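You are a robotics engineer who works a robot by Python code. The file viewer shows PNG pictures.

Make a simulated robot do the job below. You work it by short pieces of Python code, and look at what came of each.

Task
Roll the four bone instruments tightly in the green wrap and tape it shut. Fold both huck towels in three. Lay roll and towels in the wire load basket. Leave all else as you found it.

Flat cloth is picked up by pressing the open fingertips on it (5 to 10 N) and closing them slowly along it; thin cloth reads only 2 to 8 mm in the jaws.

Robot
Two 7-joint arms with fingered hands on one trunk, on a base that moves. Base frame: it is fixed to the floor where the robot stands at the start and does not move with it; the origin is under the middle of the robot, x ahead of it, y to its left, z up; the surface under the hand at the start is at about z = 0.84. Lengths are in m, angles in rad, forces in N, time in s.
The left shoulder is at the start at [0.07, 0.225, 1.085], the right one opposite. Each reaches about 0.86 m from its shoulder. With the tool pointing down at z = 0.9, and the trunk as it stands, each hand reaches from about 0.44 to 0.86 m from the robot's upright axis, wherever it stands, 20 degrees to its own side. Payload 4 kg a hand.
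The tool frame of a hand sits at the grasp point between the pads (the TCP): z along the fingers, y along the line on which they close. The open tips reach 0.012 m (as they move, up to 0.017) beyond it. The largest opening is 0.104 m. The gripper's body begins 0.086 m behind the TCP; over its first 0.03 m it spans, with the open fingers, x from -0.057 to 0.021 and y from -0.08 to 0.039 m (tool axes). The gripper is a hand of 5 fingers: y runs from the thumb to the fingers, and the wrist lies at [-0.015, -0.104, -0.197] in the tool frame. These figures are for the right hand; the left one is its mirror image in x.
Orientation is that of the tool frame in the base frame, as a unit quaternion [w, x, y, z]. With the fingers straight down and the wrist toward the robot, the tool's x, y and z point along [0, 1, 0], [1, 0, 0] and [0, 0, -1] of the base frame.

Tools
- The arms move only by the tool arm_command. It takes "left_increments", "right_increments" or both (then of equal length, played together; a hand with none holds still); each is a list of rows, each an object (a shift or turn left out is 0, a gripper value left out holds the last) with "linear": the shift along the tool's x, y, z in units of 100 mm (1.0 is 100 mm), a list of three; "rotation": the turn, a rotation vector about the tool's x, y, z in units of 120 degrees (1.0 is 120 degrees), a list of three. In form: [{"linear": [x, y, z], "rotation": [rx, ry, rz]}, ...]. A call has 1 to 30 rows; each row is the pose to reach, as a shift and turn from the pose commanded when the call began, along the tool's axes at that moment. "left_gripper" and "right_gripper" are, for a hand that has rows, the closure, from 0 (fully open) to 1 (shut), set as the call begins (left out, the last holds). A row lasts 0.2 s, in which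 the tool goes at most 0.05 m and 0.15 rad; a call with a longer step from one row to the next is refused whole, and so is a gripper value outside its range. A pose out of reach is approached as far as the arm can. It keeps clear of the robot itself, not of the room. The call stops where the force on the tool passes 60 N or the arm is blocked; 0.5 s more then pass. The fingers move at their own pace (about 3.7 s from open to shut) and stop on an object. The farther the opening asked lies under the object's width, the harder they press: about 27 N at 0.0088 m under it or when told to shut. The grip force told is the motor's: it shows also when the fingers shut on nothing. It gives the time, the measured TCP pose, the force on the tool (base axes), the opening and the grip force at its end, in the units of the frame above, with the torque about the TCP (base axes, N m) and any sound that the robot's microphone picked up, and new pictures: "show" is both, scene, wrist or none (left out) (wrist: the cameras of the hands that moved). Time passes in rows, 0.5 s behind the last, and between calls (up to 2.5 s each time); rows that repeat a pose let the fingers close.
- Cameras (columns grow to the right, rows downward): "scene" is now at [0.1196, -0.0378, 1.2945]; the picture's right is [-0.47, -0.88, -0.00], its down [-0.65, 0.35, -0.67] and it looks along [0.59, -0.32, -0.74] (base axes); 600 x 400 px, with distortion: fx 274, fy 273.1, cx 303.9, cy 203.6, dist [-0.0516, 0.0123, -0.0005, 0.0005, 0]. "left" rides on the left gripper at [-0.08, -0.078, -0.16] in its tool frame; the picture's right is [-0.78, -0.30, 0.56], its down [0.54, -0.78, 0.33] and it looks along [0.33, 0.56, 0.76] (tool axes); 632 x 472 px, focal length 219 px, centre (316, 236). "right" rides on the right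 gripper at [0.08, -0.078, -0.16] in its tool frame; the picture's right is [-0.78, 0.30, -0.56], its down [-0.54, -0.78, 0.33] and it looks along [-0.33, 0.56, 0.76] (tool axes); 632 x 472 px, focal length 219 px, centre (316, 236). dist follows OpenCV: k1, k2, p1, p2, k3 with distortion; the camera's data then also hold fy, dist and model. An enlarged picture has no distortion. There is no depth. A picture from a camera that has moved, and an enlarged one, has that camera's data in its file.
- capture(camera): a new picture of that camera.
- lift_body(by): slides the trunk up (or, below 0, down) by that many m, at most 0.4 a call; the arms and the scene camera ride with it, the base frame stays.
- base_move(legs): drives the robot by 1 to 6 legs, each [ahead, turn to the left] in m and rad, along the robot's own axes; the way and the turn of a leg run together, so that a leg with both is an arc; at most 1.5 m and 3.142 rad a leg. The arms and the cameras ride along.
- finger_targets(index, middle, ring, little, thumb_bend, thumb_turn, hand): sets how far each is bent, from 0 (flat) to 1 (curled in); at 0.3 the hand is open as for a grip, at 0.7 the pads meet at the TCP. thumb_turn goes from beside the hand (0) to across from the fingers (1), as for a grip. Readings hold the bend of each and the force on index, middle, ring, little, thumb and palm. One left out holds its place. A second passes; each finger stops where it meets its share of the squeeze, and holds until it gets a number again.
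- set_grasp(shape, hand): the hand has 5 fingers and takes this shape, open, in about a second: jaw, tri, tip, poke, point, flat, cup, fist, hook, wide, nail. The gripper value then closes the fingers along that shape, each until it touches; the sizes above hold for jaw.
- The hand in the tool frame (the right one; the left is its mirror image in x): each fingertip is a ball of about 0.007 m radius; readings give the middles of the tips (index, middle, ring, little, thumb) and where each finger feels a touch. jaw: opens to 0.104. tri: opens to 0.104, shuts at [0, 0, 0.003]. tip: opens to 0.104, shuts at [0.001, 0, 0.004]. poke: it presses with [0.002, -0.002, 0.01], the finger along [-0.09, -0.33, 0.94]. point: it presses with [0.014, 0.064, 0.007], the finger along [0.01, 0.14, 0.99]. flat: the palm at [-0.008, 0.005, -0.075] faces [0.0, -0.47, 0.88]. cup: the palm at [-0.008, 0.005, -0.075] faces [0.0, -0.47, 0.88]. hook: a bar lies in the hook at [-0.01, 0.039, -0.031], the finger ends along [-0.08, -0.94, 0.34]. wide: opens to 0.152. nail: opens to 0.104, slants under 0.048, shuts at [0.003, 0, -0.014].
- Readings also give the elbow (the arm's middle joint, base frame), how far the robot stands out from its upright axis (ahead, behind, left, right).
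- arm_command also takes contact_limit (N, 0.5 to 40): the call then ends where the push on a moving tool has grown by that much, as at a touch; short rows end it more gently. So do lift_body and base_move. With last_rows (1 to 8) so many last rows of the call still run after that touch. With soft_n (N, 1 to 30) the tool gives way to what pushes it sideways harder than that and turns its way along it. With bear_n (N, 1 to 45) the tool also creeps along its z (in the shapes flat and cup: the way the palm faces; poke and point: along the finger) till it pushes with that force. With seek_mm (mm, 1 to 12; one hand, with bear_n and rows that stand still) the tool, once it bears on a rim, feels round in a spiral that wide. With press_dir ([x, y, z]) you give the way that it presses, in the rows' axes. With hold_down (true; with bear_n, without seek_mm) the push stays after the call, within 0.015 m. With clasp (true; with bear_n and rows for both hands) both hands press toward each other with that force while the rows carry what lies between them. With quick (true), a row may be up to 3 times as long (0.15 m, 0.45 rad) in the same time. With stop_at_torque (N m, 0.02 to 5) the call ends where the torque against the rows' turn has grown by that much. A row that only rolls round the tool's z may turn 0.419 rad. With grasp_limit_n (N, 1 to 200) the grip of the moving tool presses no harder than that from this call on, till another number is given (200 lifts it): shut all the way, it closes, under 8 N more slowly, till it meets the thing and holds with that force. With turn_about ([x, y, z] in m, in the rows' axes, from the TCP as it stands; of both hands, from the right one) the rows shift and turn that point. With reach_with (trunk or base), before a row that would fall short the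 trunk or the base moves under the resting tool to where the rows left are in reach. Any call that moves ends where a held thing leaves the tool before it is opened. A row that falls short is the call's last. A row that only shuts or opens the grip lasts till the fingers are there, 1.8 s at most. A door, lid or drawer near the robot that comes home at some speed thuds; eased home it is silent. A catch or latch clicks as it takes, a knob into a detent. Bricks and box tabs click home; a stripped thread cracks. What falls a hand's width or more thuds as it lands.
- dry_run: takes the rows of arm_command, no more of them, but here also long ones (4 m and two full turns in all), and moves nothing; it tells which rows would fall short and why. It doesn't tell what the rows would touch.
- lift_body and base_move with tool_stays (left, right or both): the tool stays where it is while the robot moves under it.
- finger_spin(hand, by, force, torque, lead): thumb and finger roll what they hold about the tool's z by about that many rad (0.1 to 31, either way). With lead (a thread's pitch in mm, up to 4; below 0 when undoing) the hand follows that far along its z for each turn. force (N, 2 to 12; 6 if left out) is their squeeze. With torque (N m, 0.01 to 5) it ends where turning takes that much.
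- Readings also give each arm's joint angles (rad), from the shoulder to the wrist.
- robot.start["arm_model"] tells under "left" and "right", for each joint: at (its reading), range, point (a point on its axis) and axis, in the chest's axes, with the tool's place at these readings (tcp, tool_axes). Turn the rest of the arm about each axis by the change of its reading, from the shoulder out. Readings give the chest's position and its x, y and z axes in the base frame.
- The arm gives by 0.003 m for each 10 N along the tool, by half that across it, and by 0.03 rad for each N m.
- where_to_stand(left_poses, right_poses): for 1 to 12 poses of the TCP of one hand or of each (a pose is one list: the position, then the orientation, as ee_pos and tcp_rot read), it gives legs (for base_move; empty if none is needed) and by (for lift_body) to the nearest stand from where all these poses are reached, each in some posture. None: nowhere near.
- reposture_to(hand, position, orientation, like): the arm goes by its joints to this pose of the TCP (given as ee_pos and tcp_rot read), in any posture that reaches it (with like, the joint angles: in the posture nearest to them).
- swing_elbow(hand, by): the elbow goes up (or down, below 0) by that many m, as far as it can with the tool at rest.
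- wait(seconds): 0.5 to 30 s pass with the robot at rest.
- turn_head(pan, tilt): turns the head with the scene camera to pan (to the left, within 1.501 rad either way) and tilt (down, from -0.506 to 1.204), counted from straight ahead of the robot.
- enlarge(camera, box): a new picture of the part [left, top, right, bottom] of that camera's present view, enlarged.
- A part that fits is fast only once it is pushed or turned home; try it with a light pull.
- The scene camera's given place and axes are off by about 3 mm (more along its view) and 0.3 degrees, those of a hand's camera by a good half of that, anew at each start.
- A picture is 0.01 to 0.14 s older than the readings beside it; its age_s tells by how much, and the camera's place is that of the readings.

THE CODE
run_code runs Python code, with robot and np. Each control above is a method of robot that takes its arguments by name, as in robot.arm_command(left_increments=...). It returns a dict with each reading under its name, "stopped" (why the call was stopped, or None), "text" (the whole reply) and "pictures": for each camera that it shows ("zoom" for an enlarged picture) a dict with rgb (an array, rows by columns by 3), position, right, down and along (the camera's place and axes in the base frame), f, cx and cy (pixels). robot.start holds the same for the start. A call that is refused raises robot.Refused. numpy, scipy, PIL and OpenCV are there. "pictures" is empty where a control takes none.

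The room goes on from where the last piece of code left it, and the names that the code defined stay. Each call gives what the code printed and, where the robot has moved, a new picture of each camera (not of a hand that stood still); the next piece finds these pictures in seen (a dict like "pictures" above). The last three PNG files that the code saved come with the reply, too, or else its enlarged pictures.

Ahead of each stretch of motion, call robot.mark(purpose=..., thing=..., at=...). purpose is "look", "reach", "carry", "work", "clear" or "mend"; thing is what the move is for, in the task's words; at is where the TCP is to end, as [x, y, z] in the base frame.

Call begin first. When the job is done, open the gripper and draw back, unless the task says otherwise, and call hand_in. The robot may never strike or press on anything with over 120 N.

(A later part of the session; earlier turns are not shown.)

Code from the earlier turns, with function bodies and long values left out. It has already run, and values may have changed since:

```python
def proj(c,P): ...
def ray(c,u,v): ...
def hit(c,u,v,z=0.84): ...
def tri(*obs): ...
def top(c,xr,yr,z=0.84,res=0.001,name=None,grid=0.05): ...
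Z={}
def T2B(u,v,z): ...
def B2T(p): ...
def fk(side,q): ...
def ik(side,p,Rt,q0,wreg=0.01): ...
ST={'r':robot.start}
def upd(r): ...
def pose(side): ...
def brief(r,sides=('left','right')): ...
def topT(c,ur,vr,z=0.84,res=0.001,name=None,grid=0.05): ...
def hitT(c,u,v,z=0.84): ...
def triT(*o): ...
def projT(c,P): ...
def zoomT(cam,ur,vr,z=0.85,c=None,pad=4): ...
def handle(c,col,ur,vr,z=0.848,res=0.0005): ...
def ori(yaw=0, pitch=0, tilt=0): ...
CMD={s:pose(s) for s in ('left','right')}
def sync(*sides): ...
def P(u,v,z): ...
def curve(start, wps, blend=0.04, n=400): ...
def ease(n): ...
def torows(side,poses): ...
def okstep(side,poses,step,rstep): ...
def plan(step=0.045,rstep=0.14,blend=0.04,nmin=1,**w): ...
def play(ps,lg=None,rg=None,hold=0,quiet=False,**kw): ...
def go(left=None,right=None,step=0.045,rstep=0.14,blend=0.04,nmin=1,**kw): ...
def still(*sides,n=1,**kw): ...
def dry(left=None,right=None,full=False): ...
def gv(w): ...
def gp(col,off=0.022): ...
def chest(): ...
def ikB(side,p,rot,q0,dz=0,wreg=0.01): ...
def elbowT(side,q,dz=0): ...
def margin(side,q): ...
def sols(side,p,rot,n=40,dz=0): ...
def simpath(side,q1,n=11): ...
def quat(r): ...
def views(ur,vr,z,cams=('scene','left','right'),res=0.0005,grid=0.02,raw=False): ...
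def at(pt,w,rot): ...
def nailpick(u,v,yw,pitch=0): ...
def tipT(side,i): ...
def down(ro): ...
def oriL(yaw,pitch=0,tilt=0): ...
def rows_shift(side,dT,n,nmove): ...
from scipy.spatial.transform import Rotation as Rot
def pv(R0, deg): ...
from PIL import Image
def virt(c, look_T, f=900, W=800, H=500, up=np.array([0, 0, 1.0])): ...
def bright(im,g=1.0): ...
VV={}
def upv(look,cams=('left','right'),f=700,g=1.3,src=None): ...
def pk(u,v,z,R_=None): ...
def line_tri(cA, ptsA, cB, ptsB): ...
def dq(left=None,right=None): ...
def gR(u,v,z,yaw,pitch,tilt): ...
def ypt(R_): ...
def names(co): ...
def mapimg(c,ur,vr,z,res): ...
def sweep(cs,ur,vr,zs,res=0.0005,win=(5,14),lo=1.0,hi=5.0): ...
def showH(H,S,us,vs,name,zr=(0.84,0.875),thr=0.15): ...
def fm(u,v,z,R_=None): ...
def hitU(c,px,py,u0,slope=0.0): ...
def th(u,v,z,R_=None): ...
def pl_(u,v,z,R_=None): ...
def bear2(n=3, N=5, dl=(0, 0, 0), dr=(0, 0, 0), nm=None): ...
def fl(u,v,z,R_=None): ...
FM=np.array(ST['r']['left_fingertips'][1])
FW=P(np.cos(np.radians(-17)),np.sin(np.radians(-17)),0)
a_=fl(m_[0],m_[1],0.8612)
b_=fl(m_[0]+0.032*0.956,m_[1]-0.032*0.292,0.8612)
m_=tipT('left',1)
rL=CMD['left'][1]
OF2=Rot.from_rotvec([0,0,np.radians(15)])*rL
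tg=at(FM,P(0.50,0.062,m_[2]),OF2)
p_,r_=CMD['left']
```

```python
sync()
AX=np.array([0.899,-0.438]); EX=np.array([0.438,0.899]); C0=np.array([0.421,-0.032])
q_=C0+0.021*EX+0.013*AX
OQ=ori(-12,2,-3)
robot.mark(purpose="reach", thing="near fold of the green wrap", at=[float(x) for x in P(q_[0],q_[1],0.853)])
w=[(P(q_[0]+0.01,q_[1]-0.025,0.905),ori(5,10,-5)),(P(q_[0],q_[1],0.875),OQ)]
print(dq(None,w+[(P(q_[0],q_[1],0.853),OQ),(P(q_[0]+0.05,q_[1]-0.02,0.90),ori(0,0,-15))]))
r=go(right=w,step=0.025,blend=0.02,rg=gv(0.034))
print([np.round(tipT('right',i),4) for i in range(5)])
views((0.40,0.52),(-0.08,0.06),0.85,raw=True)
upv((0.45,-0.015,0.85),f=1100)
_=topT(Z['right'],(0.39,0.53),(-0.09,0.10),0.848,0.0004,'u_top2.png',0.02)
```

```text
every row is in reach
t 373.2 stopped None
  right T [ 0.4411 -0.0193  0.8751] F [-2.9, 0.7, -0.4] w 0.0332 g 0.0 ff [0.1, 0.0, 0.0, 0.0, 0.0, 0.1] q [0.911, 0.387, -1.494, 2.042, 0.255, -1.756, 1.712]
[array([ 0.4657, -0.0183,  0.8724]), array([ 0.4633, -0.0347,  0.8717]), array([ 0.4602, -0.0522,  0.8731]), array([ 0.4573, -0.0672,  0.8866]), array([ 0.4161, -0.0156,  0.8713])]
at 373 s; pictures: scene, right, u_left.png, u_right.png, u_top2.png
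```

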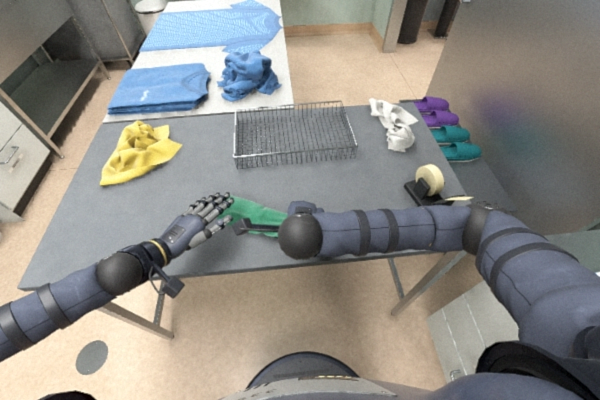

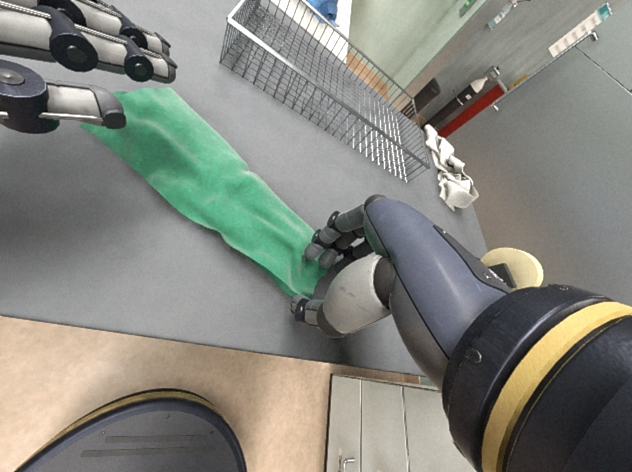

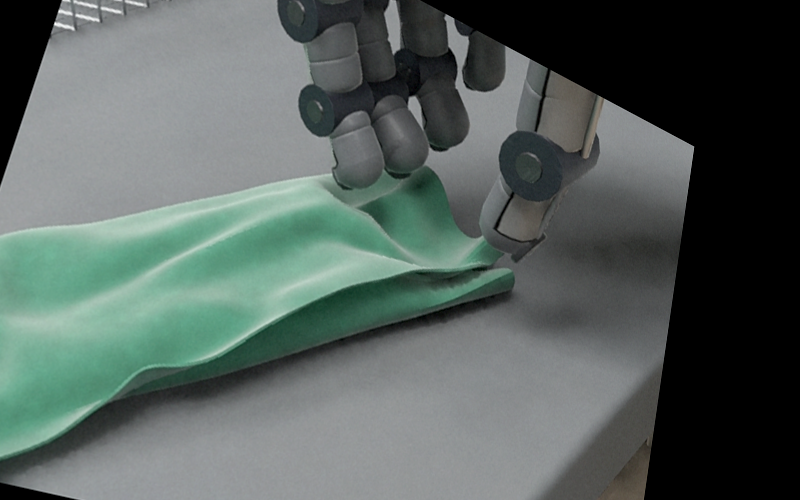

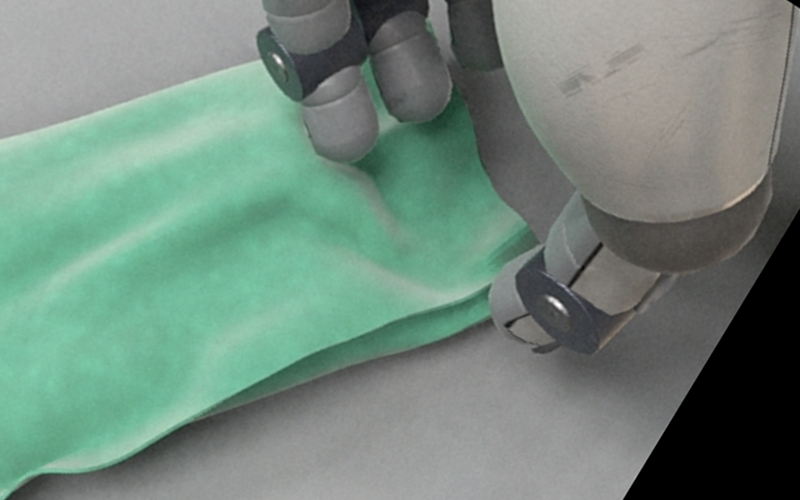

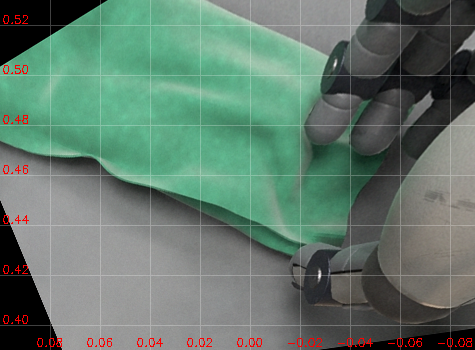

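```python
r=go(right=[(P(0.4405,-0.0235,0.8545),OQ)],step=0.005,contact_limit=7)
print([np.round(tipT('right',i),4) for i in range(5)],ST['r'].get('right_touch'))
robot.mark(purpose="work", thing="pinch the near fold of the green wrap", at=[float(x) for x in P(0.44,-0.0235,0.853)])
r=still('right',n=2,bear_n=6)
r=still('right',n=10,rg=1,grasp_limit_n=7,bear_n=6)
print([np.round(tipT('right',i),4) for i in range(5)],ST['r'].get('right_touch'),ST['r']['right_bend'])
views((0.40,0.52),(-0.08,0.06),0.85,raw=True)
upv((0.45,-0.005,0.85),f=1000)
```

```text
t 374.6 stopped None
  right T [ 0.4404 -0.0237  0.8549] F [-0.2, 2.1, 1.1] w 0.0332 g 0.1 ff [0.0, 0.0, 0.0, 0.0, 0.0, 0.0] q [0.88, 0.401, -1.515, 2.016, 0.216, -1.71, 1.719]
[array([ 0.465 , -0.0226,  0.8522]), array([ 0.4626, -0.0391,  0.8514]), array([ 0.4595, -0.0565,  0.8529]), array([ 0.4566, -0.0716,  0.8663]), array([ 0.4154, -0.0199,  0.8511])] None
t 375.5 stopped None
  right T [ 0.4406 -0.0235  0.8533] F [-0.8, 1.7, 4.0] w 0.0332 g 0.1 ff [0.0, 0.0, 0.1, 0.0, 0.0, 0.1] q [0.876, 0.401, -1.517, 2.012, 0.213, -1.705, 1.719]
t 379.3 stopped None
  right T [ 0.441  -0.0231  0.8537] F [0.2, 1.0, 4.9] w 0.0 g 7.1 ff [0.0, 0.0, 0.0, 0.0, 0.0, 0.0] q [0.874, 0.401, -1.513, 2.012, 0.209, -1.703, 1.717]
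[array([ 0.4467, -0.0179,  0.8492]), array([ 0.4428, -0.034 ,  0.8493]), array([ 0.4353, -0.0506,  0.8508]), array([ 0.4331, -0.0647,  0.8638]), array([ 0.4323, -0.0198,  0.8494])] None [0.67, 0.71, 0.72, 0.72, 0.7, 1.0]
at 379 s; pictures: scene, right, v_right.png, u_left.png, u_right.png
```

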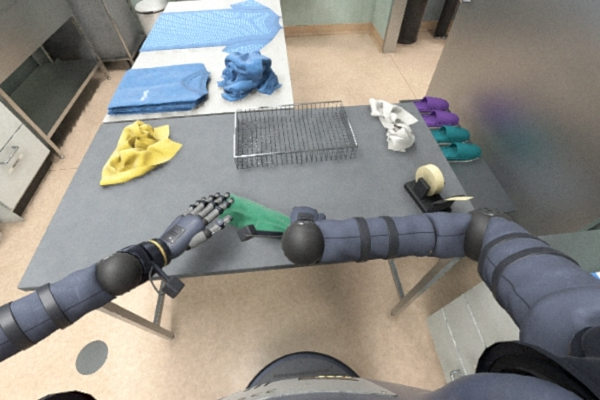

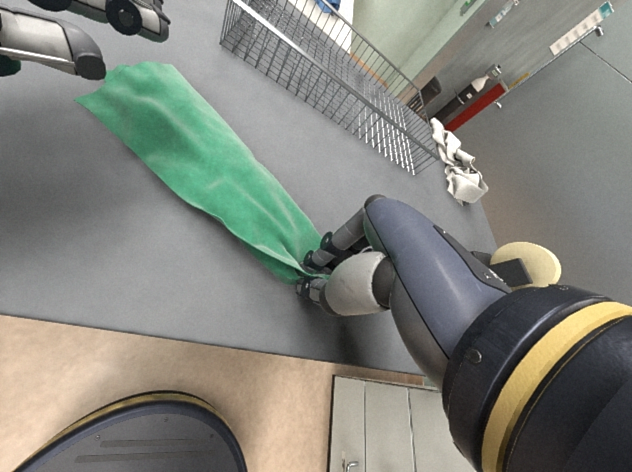

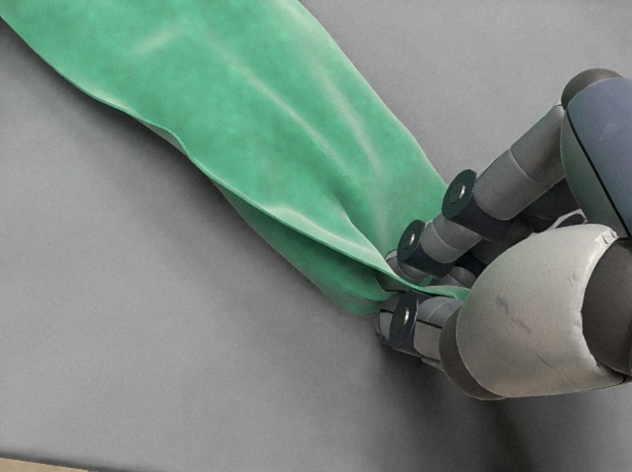

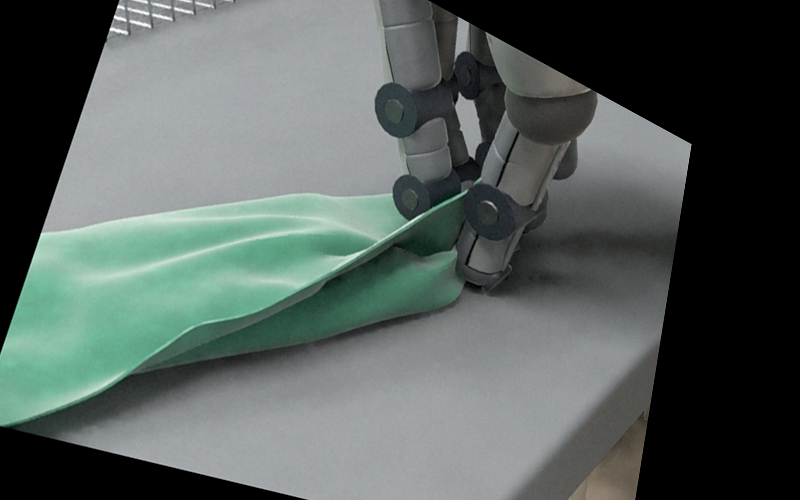

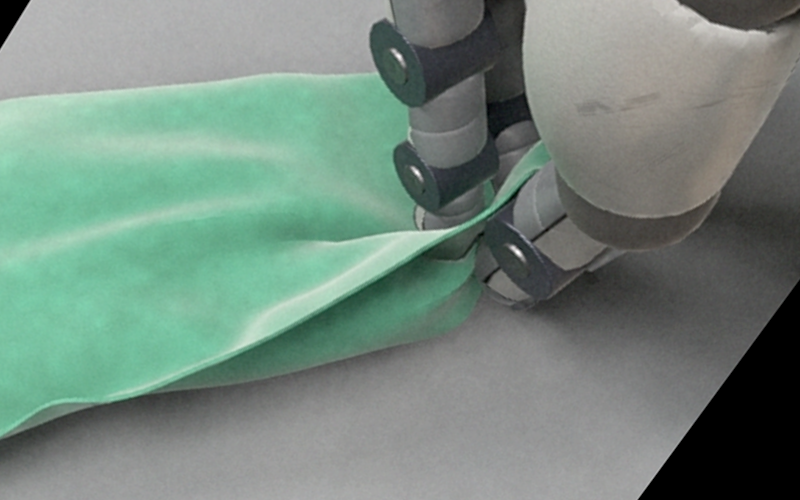

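```python
sync()
robot.mark(purpose="work", thing="lift the near fold of the green wrap", at=[float(x) for x in P(0.475,-0.032,0.90)])
wr=[(P(0.448,-0.025,0.878),ori(-8,0,-10)),(P(0.475,-0.032,0.90),ori(-4,-4,-20))]
wl=[(P(0.45,0.16,0.93),ori(-30,28,8))]
r=go(left=wl,right=wr,step=0.009,blend=0.015,grasp_limit_n=16)
r=upd(robot.set_grasp(shape='jaw',hand='left')); sync(); brief(r)
views((0.42,0.60),(-0.08,0.19),0.86,raw=True)
upv((0.50,0.04,0.86),f=750)
_=topT(Z['scene'],(0.40,0.62),(-0.10,0.22),0.85,0.0005,'u_top2.png',0.02)
```

```text
t 381.5 stopped None
  left T [0.4502 0.1593 0.9295] F [-4.5, 0.0, 1.8] w 0.0 g 0.1 ff [0.0, 0.1, 0.0, 0.0, 0.0, 0.0] q [0.274, 1.187, -0.838, 2.255, 0.176, -0.407, 0.986]
  right T [ 0.475  -0.0324  0.8963] F [-4.7, 1.7, -0.1] w 0.0 g 15.7 ff [0.0, 0.0, 0.0, 0.1, 0.0, 0.1] q [0.89, 0.63, -1.319, 2.059, 0.475, -1.279, 1.587]
t 382.5 stopped None
  left T [0.4506 0.1597 0.9302] F [-4.9, 0.2, 0.7] w 0.098 g 0.0 ff [0.1, 0.0, 0.0, 0.0, 0.0, 0.1] q [0.276, 1.189, -0.838, 2.257, 0.18, -0.405, 0.984]
  right T [ 0.475  -0.0323  0.8962] F [-4.7, 1.7, -0.1] w 0.0 g 16.0 ff [0.1, 0.0, 0.0, 0.1, 0.0, 0.0] q [0.89, 0.63, -1.319, 2.061, 0.475, -1.281, 1.587]
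at 383 s; pictures: scene, right, left, u_left.png, u_right.png, u_top2.png
```

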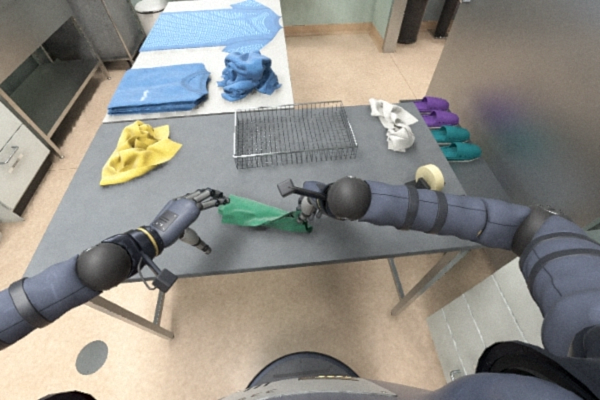

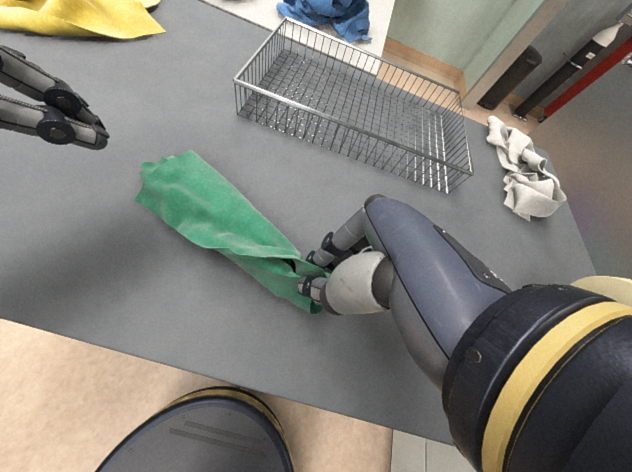

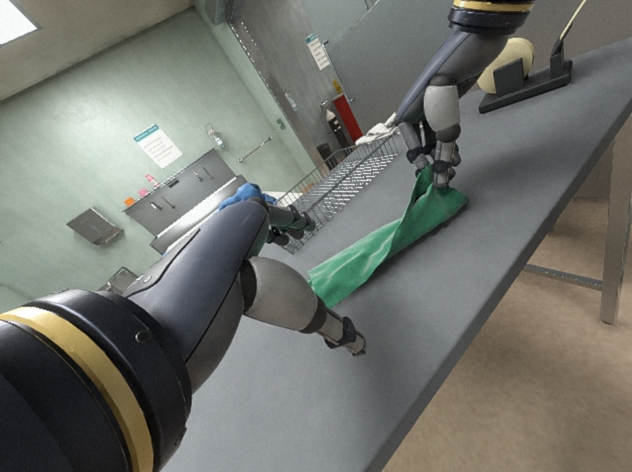

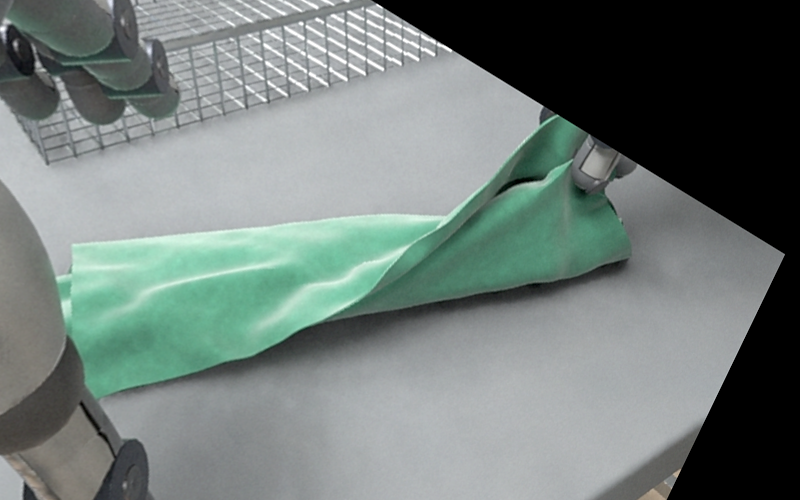

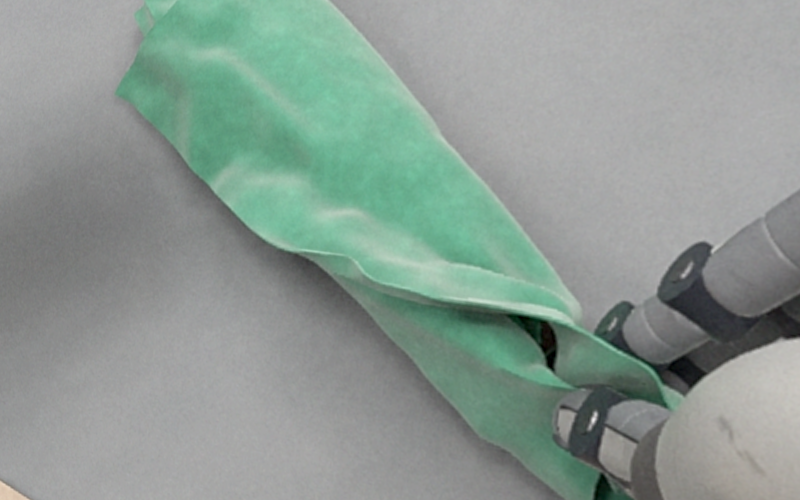

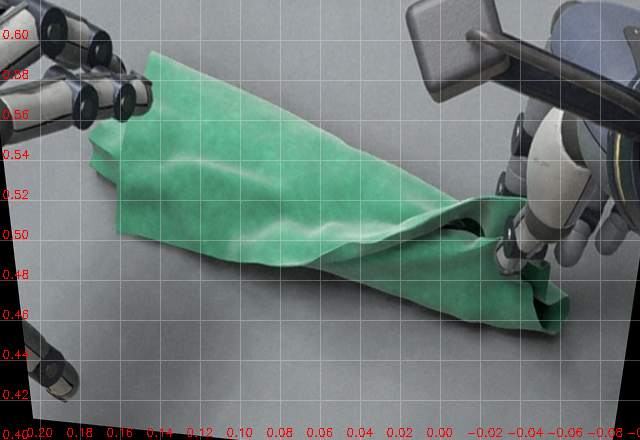

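```python
sync()
robot.mark(purpose="work", thing="lift the near fold of the green wrap", at=[float(x) for x in P(0.52,-0.04,0.925)])
wr=[(P(0.52,-0.04,0.925),ori(5,-6,-28))]
wl=[(P(0.445,0.10,0.905),ori(-22,38,4))]
print(dq(wl,wr))
r=go(left=wl,right=wr,step=0.007,lg=gv(0.045))
views((0.44,0.62),(-0.08,0.19),0.865,raw=True)
upv((0.52,0.04,0.865),f=750)
_=topT(Z['scene'],(0.42,0.64),(-0.10,0.22),0.855,0.0005,'u_top2.png',0.02)
```

```text
every row is in reach
t 385.3 stopped None
  left T [0.4443 0.1003 0.9047] F [-1.8, 0.3, 1.8] w 0.0452 g 0.1 ff [0.0, 0.0, 0.0, 0.0, 0.1, 0.0] q [-0.042, 0.778, -0.712, 2.25, -0.431, -0.588, 1.068]
  right T [ 0.5202 -0.0398  0.9249] F [-4.2, 1.8, -1.4] w 0.0 g 15.9 ff [0.0, 0.1, 0.1, 0.1, 0.0, 0.1] q [0.976, 0.7, -1.26, 1.906, 0.805, -0.993, 1.307]
at 385 s; pictures: scene, right, left, u_left.png, u_right.png, u_top2.png
```

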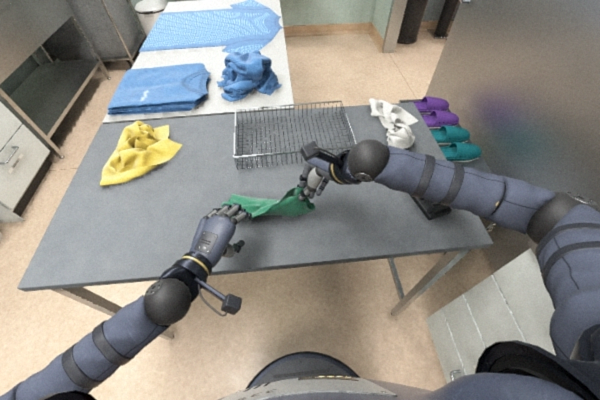

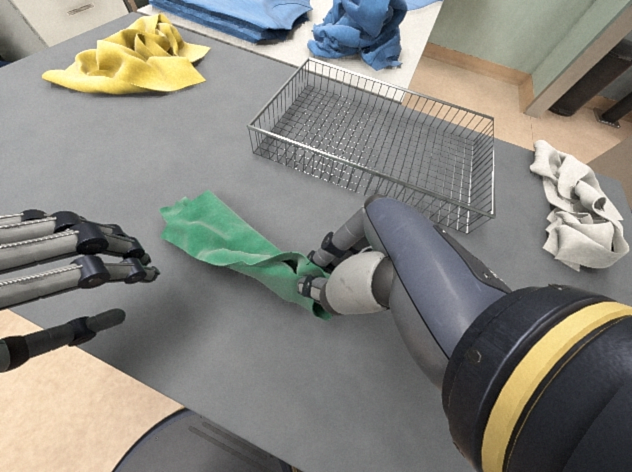

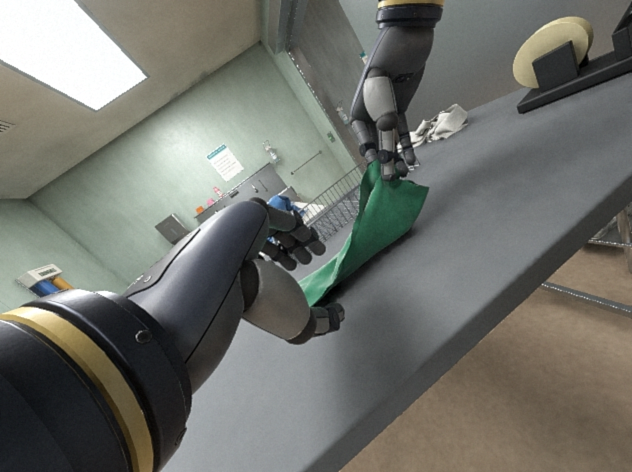

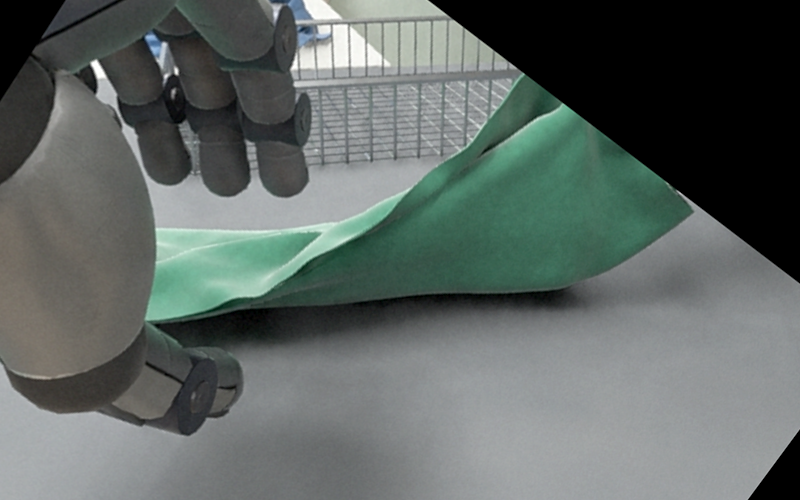

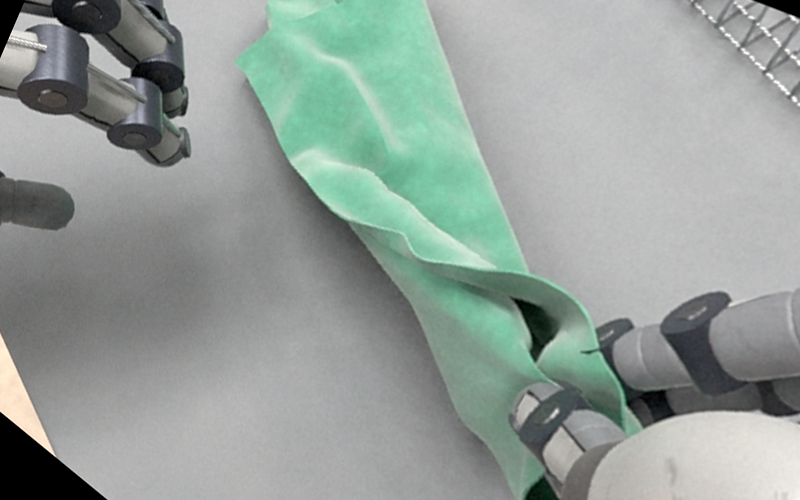

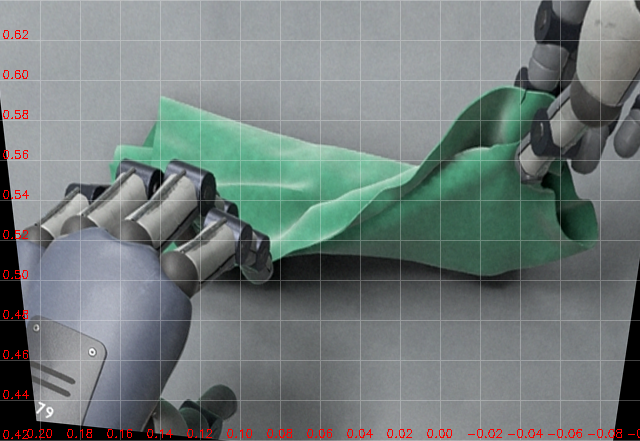

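```python
sync()
OG=ori(-10,16,0)
robot.mark(purpose="reach", thing="the roll in the green wrap", at=[float(x) for x in P(0.542,0.06,0.885)])
wr=[(P(0.525,-0.045,0.946),ori(8,-6,-32))]
wl=[(P(0.50,0.075,0.92),ori(-14,24,2)),(P(0.541,0.06,0.90),OG)]
print(dq(wl,wr))
r=go(left=wl,right=wr,step=0.012,blend=0.02,lg=gv(0.072))
print([np.round(tipT('left',i),4) for i in range(5)])
for s_,o_ in (('left',[-0.08,-0.078,-0.16]),('right',[0.08,-0.078,-0.16])):
    p_,r_=pose(s_); print(s_,'cam',np.round(B2T(p_+r_.apply(o_)),3))
views((0.47,0.62),(-0.08,0.19),0.865,raw=True)
upv((0.535,0.04,0.87),f=800)
_=topT(Z['right'],(0.46,0.64),(-0.10,0.20),0.86,0.0005,'u_top2.png',0.02)
```

```text
every row is in reach
t 388.5 stopped None
  left T [0.541  0.0598 0.9006] F [-2.5, 1.5, 2.8] w 0.0696 g 0.1 ff [0.1, 0.0, 0.1, 0.0, 0.0, 0.0] q [0.468, 0.415, -0.846, 1.977, -0.005, -1.272, 0.813]
  right T [ 0.5245 -0.0456  0.9453] F [-1.5, 2.2, -3.5] w 0.0 g 15.4 ff [0.1, 0.0, 0.0, 0.0, 0.0, 0.0] q [0.993, 0.744, -1.225, 1.89, 0.958, -0.918, 1.194]
[array([0.5816, 0.047 , 0.909 ]), array([0.584 , 0.0634, 0.9089]), array([0.5865, 0.0804, 0.9107]), array([0.5873, 0.0952, 0.9254]), array([0.5   , 0.0669, 0.8857])]
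left cam [0.41  0.002 1.033]
right cam [ 0.469 -0.071  1.131]
at 388 s; pictures: scene, right, left, u_left.png, u_right.png, u_top2.png
```

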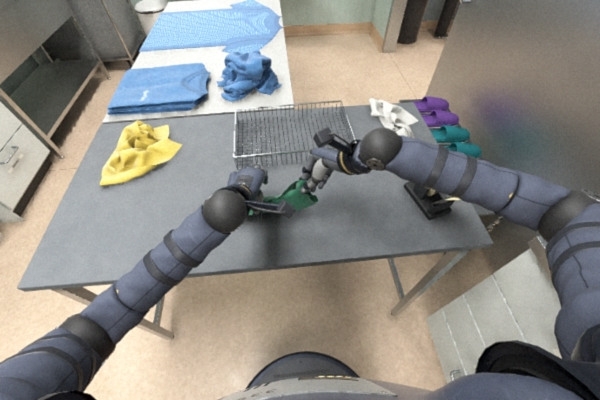

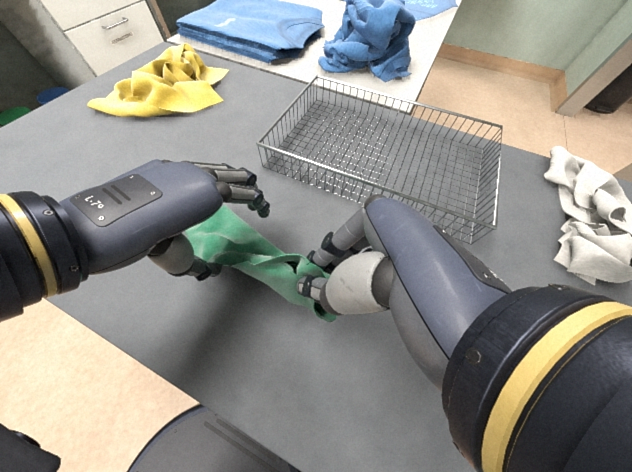

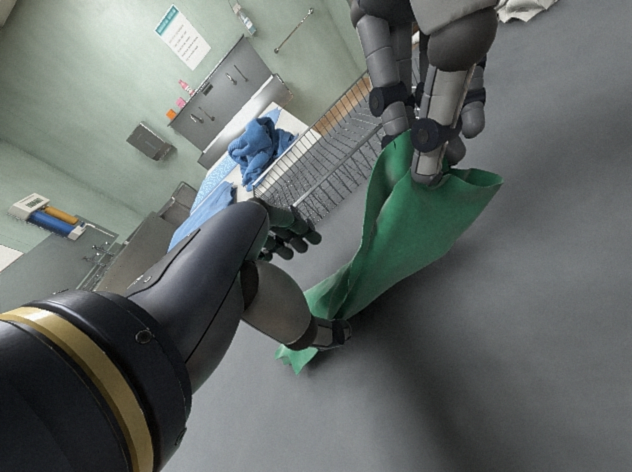

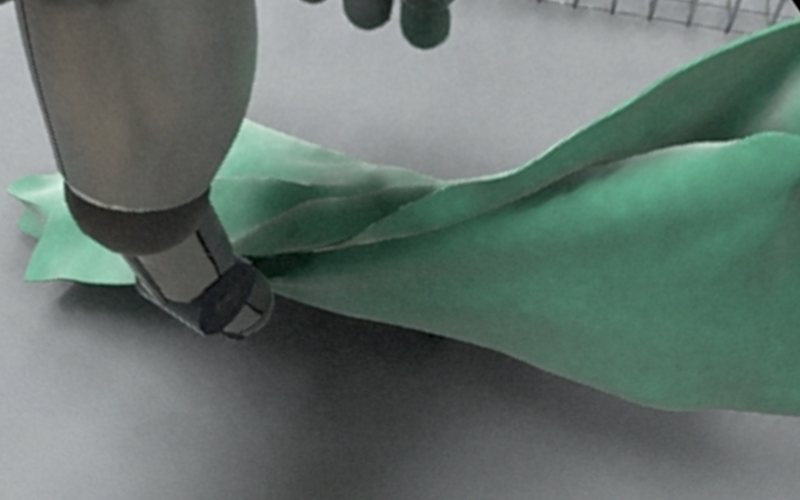

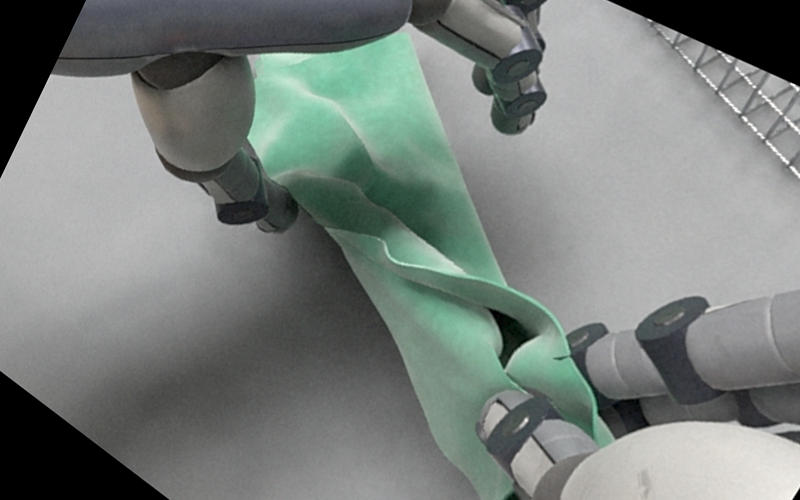

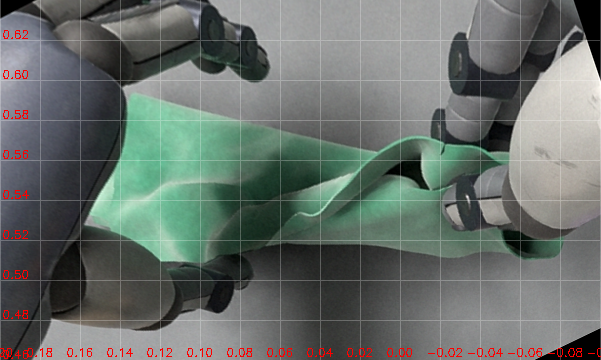

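```python
print('far',line_tri(VV['right'],[(420,80),(445,140),(470,205),(490,255)],VV['left'],[(245,120),(340,152),(440,182),(600,240)]))
print('near/bottom',line_tri(VV['right'],[(300,205),(335,242),(365,290),(400,350),(420,400),(432,430)],VV['left'],[(200,280),(280,295),(350,317),(430,333),(500,355),(660,408),(790,415)]))
print('T edge',line_tri(VV['right'],[(335,230),(385,243),(392,262),(440,275),(500,290),(550,320)],VV['left'],[(250,258),(345,245),(400,205),(445,183),(520,165),(660,85),(790,20)]))
zs=zoomT('scene',(0.49,0.60),(-0.09,0.17),0.865); Image.fromarray(bright(zs['rgb'],1.3)).save('a.png')
```

```text
far [[0.5883 0.1125 0.8514 0.0036]
 [0.5806 0.0809 0.8542 0.0003]
 [0.5702 0.0465 0.8616 0.0001]
 [0.5641 0.0237 0.8648 0.0002]]
near/bottom [[ 0.5124  0.0757  0.8687  0.0002]
 [ 0.5177  0.0591  0.8608  0.0002]
 [ 0.518   0.0365  0.8605  0.0002]
 [ 0.5173  0.0098  0.8611  0.0002]
 [ 0.5135 -0.0101  0.8647  0.0003]
 [ 0.5113 -0.0215  0.867   0.0001]]
T edge [[ 0.5141  0.0475  0.8936  0.    ]
 [ 0.5216  0.0262  0.913   0.    ]
 [ 0.5177  0.015   0.9239  0.    ]
 [ 0.5258  0.0025  0.9298  0.0001]
 [ 0.5338 -0.0132  0.9412  0.    ]
 [ 0.5367 -0.028   0.9526  0.0024]]
at 388 s; pictures: a.png
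```

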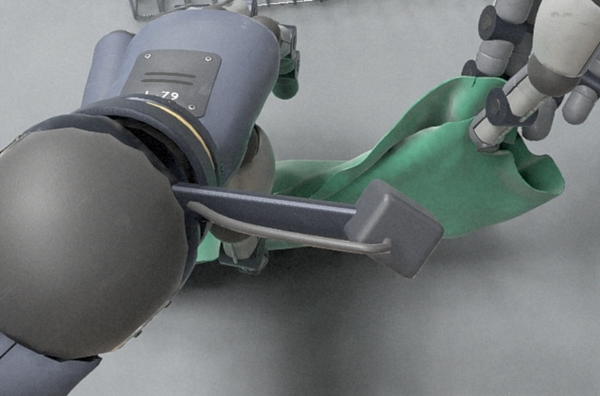

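```python
import inspect
print(pose('left'),pose('right'))
views((0.42,0.70),(-0.10,0.22),0.87,raw=True)
```

```text
(array([ 0.5378, -0.0841,  0.9006]), Rotation.from_matrix(array([[ 0.4229,  0.8709,  0.2502],
                            [ 0.9062, -0.4056, -0.12  ],
                            [-0.003 ,  0.2775, -0.9607]]))) (array([ 0.4942, -0.1815,  0.9453]), Rotation.from_matrix(array([[ 0.1604,  0.9867, -0.0267],
                            [ 0.8341, -0.121 ,  0.5382],
                            [ 0.5278, -0.1086, -0.8424]])))
at 388 s; pictures: v_scene.png, v_left.png, v_right.png
```

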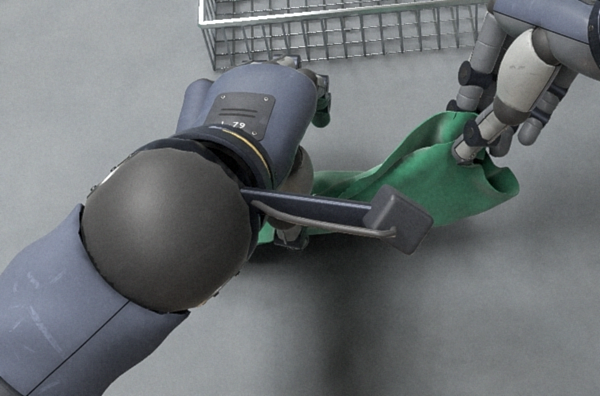

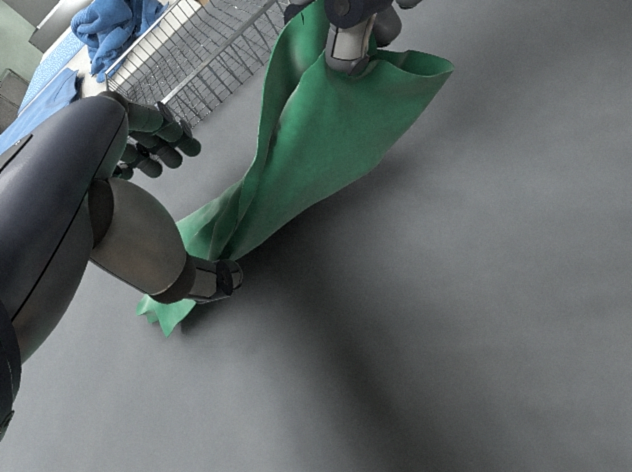

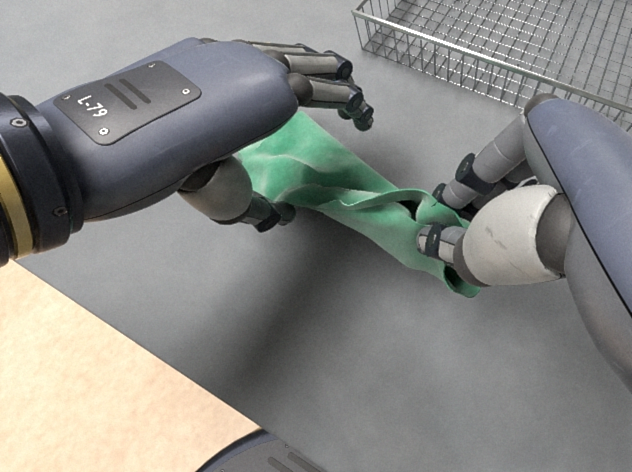

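```python
OG=ori(-10,4,0)
robot.mark(purpose='reach',thing='rolled wrap with the instruments',at=list(P(0.545,0.06,0.860)))
r=go(left=[(P(0.544,0.06,0.872),OG),(P(0.545,0.06,0.8595),OG)],step=0.02,lg=gv(0.075))
brief(r,('left',))
print([np.round(tipT('left',i),4) for i in range(5)])
views((0.42,0.70),(-0.10,0.22),0.87,raw=True)
```

```text
t 389.5 stopped None
  left T [0.5452 0.0604 0.8595] F [-1.3, 0.2, 2.4] w 0.0732 g 0.1 ff [0.0, 0.1, 0.0, 0.1, 0.0, 0.1] q [0.525, 0.361, -0.838, 1.812, 0.169, -1.333, 0.735]
t 389.5 stopped None
  left T [0.5452 0.0604 0.8595] F [-1.3, 0.2, 2.4] w 0.0732 g 0.1 ff [0.0, 0.1, 0.0, 0.1, 0.0, 0.1] q [0.525, 0.361, -0.838, 1.812, 0.169, -1.333, 0.735]
[array([0.5883, 0.047 , 0.8586]), array([0.5902, 0.0644, 0.8588]), array([0.5944, 0.0806, 0.8623]), array([0.5956, 0.095 , 0.8756]), array([0.5004, 0.0682, 0.853 ])]
at 390 s; pictures: scene, left, v_scene.png, v_left.png, v_right.png
```

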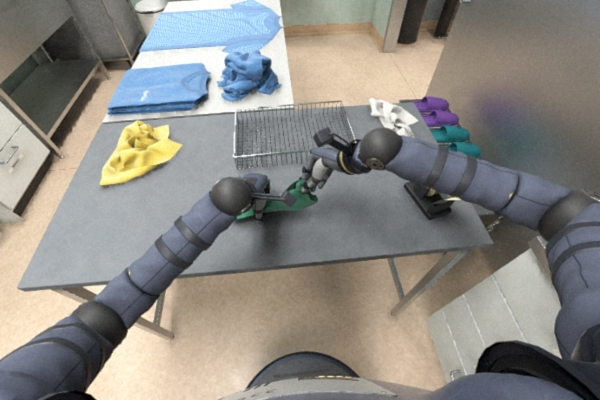

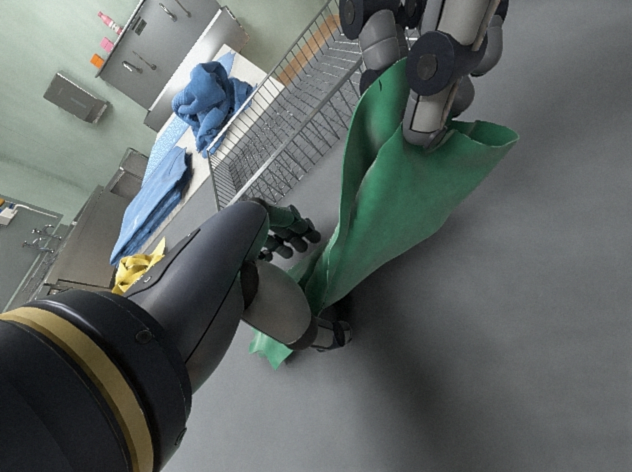

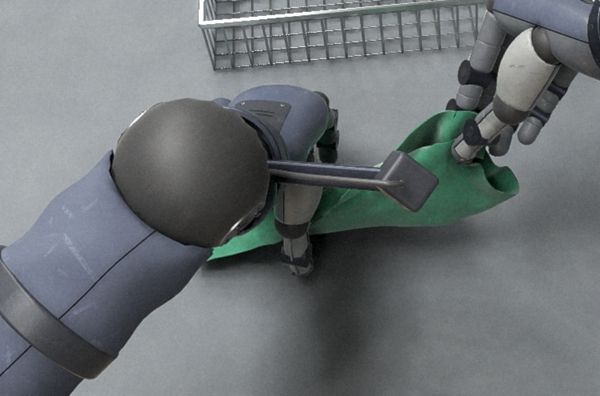

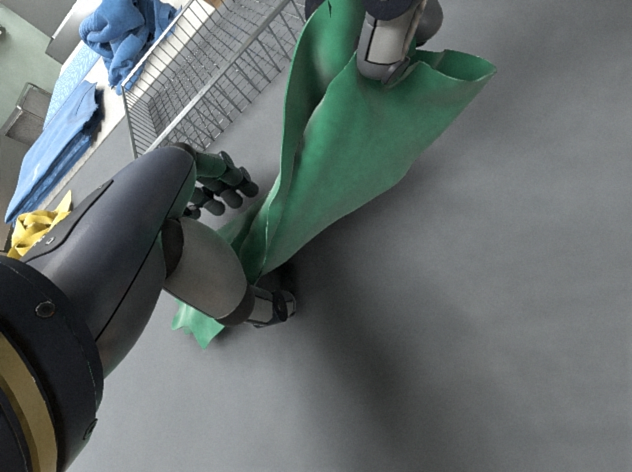

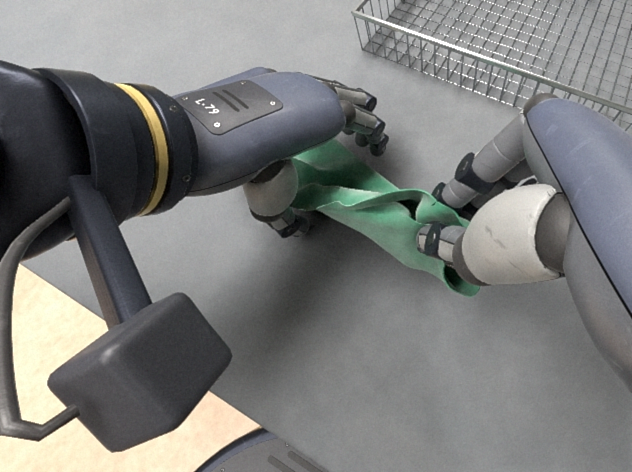

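```python
OG=ori(-10,1,0)
robot.mark(purpose='work',thing='squeeze the roll tight',at=list(P(0.545,0.06,0.855)))
r=go(left=[(P(0.545,0.06,0.8545),OG)],step=0.02)
r=still('left',n=1,lg=gv(0.02),grasp_limit_n=9)
brief(r,('left',))
print([np.round(tipT('left',i),4) for i in range(5)])
views((0.42,0.70),(-0.10,0.22),0.87,raw=True)
```

```text
t 390.2 stopped None
  left T [0.5463 0.0604 0.8543] F [-3.1, 1.0, 0.2] w 0.0732 g 0.1 ff [0.0, 0.0, 0.1, 0.0, 0.0, 0.0] q [0.555, 0.354, -0.846, 1.773, 0.223, -1.356, 0.728]
t 391.9 stopped None
  left T [0.5458 0.0604 0.8539] F [-3.6, 0.1, 0.9] w 0.0208 g 7.5 ff [0.0, 0.1, 0.0, 0.1, 0.0, 0.0] q [0.553, 0.356, -0.848, 1.773, 0.223, -1.354, 0.728]
t 391.9 stopped None
  left T [0.5458 0.0604 0.8539] F [-3.6, 0.1, 0.9] w 0.0208 g 7.5 ff [0.0, 0.1, 0.0, 0.1, 0.0, 0.0] q [0.553, 0.356, -0.848, 1.773, 0.223, -1.354, 0.728]
[array([0.5558, 0.0532, 0.851 ]), array([0.5602, 0.0689, 0.8519]), array([0.561 , 0.0867, 0.8532]), array([0.5674, 0.1016, 0.8646]), array([0.5303, 0.0612, 0.8523])]
at 393 s; pictures: scene, left, v_scene.png, v_left.png, v_right.png
```

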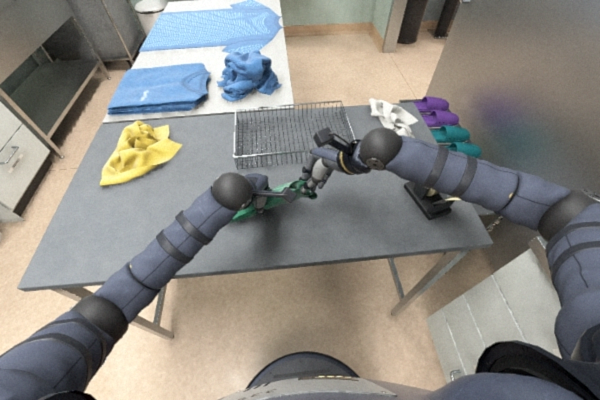

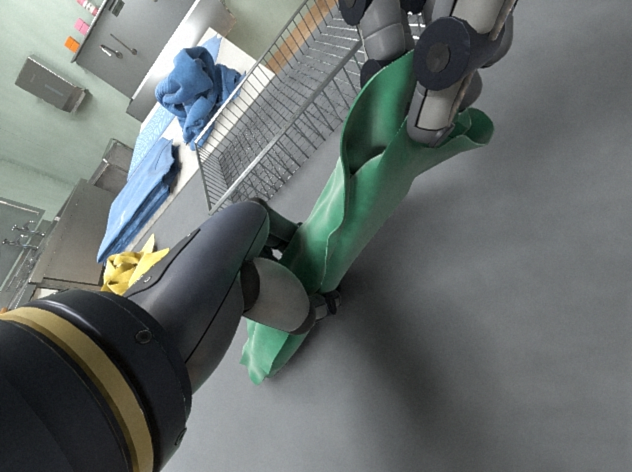

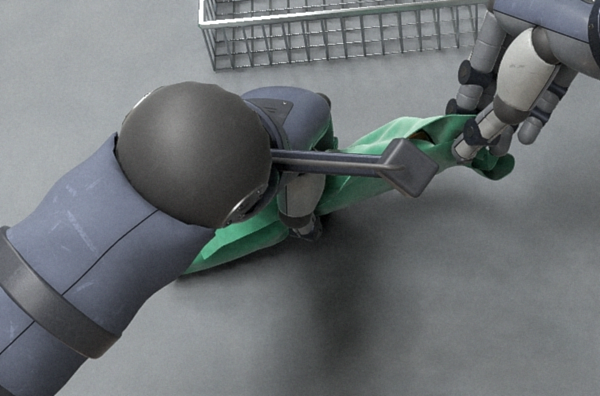

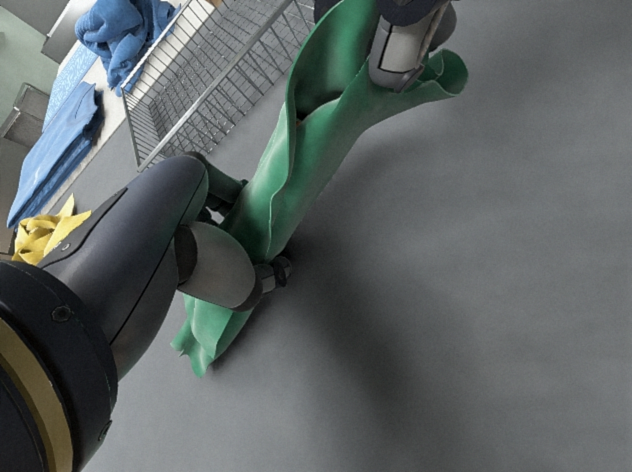

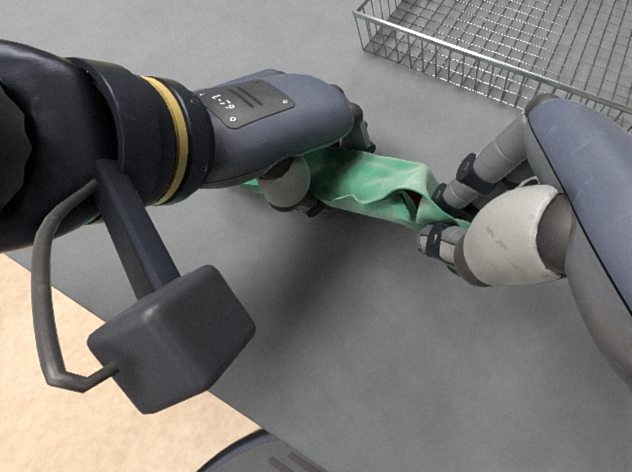

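```python
upv((0.55,0.02,0.885),cams=('scene','left','right'),f=900)
print(ST['r'].get('left_touch'),ST['r'].get('left_bend'))
```

```text
None [0.69, 0.67, 0.67, 0.65, 0.61, 1.0]
at 393 s; pictures: u_scene.png, u_left.png, u_right.png
```

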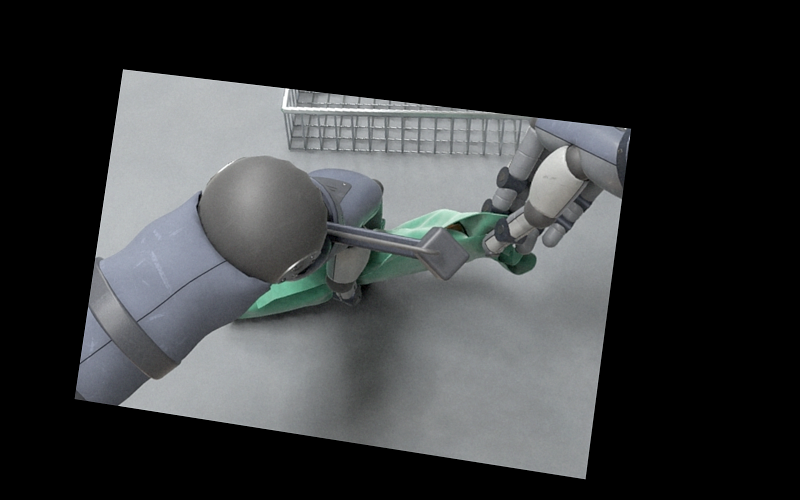

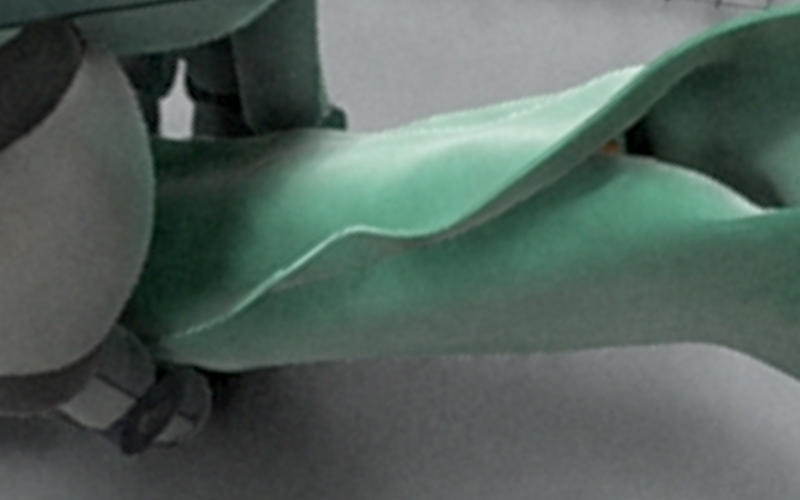

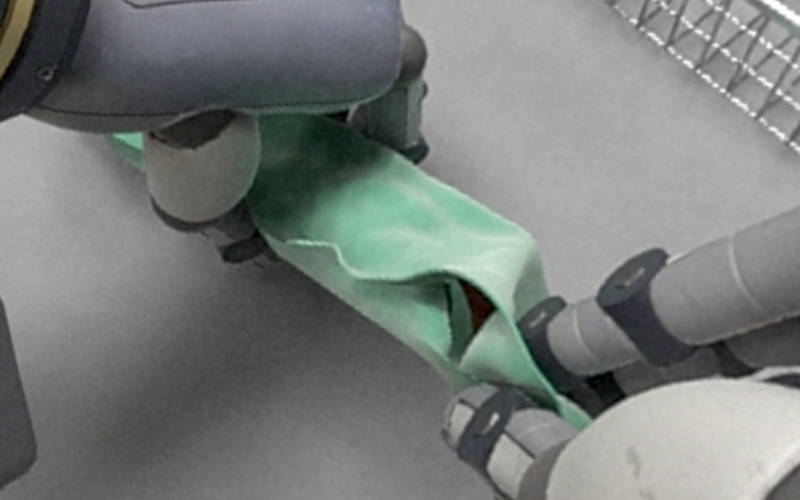

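```python
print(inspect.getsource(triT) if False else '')
L,R_,S=VV['left'],VV['right'],VV['scene']
print('orange',triT((L,610,148),(R_,478,295)))
print('kink',triT((L,355,230),(R_,335,245)))
print('kink2',triT((L,440,236),(R_,360,275)))
print('tipsR',[np.round(tipT('right',i),4) for i in range(5)])
for k in VV: print(k,np.round(B2T(VV[k]['position']),3))
views((0.48,0.62),(-0.10,0.20),0.88,raw=True)
```

```text
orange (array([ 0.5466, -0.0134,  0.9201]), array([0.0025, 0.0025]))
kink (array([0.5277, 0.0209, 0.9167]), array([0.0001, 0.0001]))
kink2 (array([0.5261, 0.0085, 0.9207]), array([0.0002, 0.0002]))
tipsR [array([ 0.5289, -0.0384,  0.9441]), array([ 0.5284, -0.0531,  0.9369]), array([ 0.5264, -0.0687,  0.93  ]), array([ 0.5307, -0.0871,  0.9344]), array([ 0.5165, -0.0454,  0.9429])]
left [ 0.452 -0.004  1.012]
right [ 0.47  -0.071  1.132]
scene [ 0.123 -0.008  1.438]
at 393 s; pictures: v_scene.png, v_left.png, v_right.png
```

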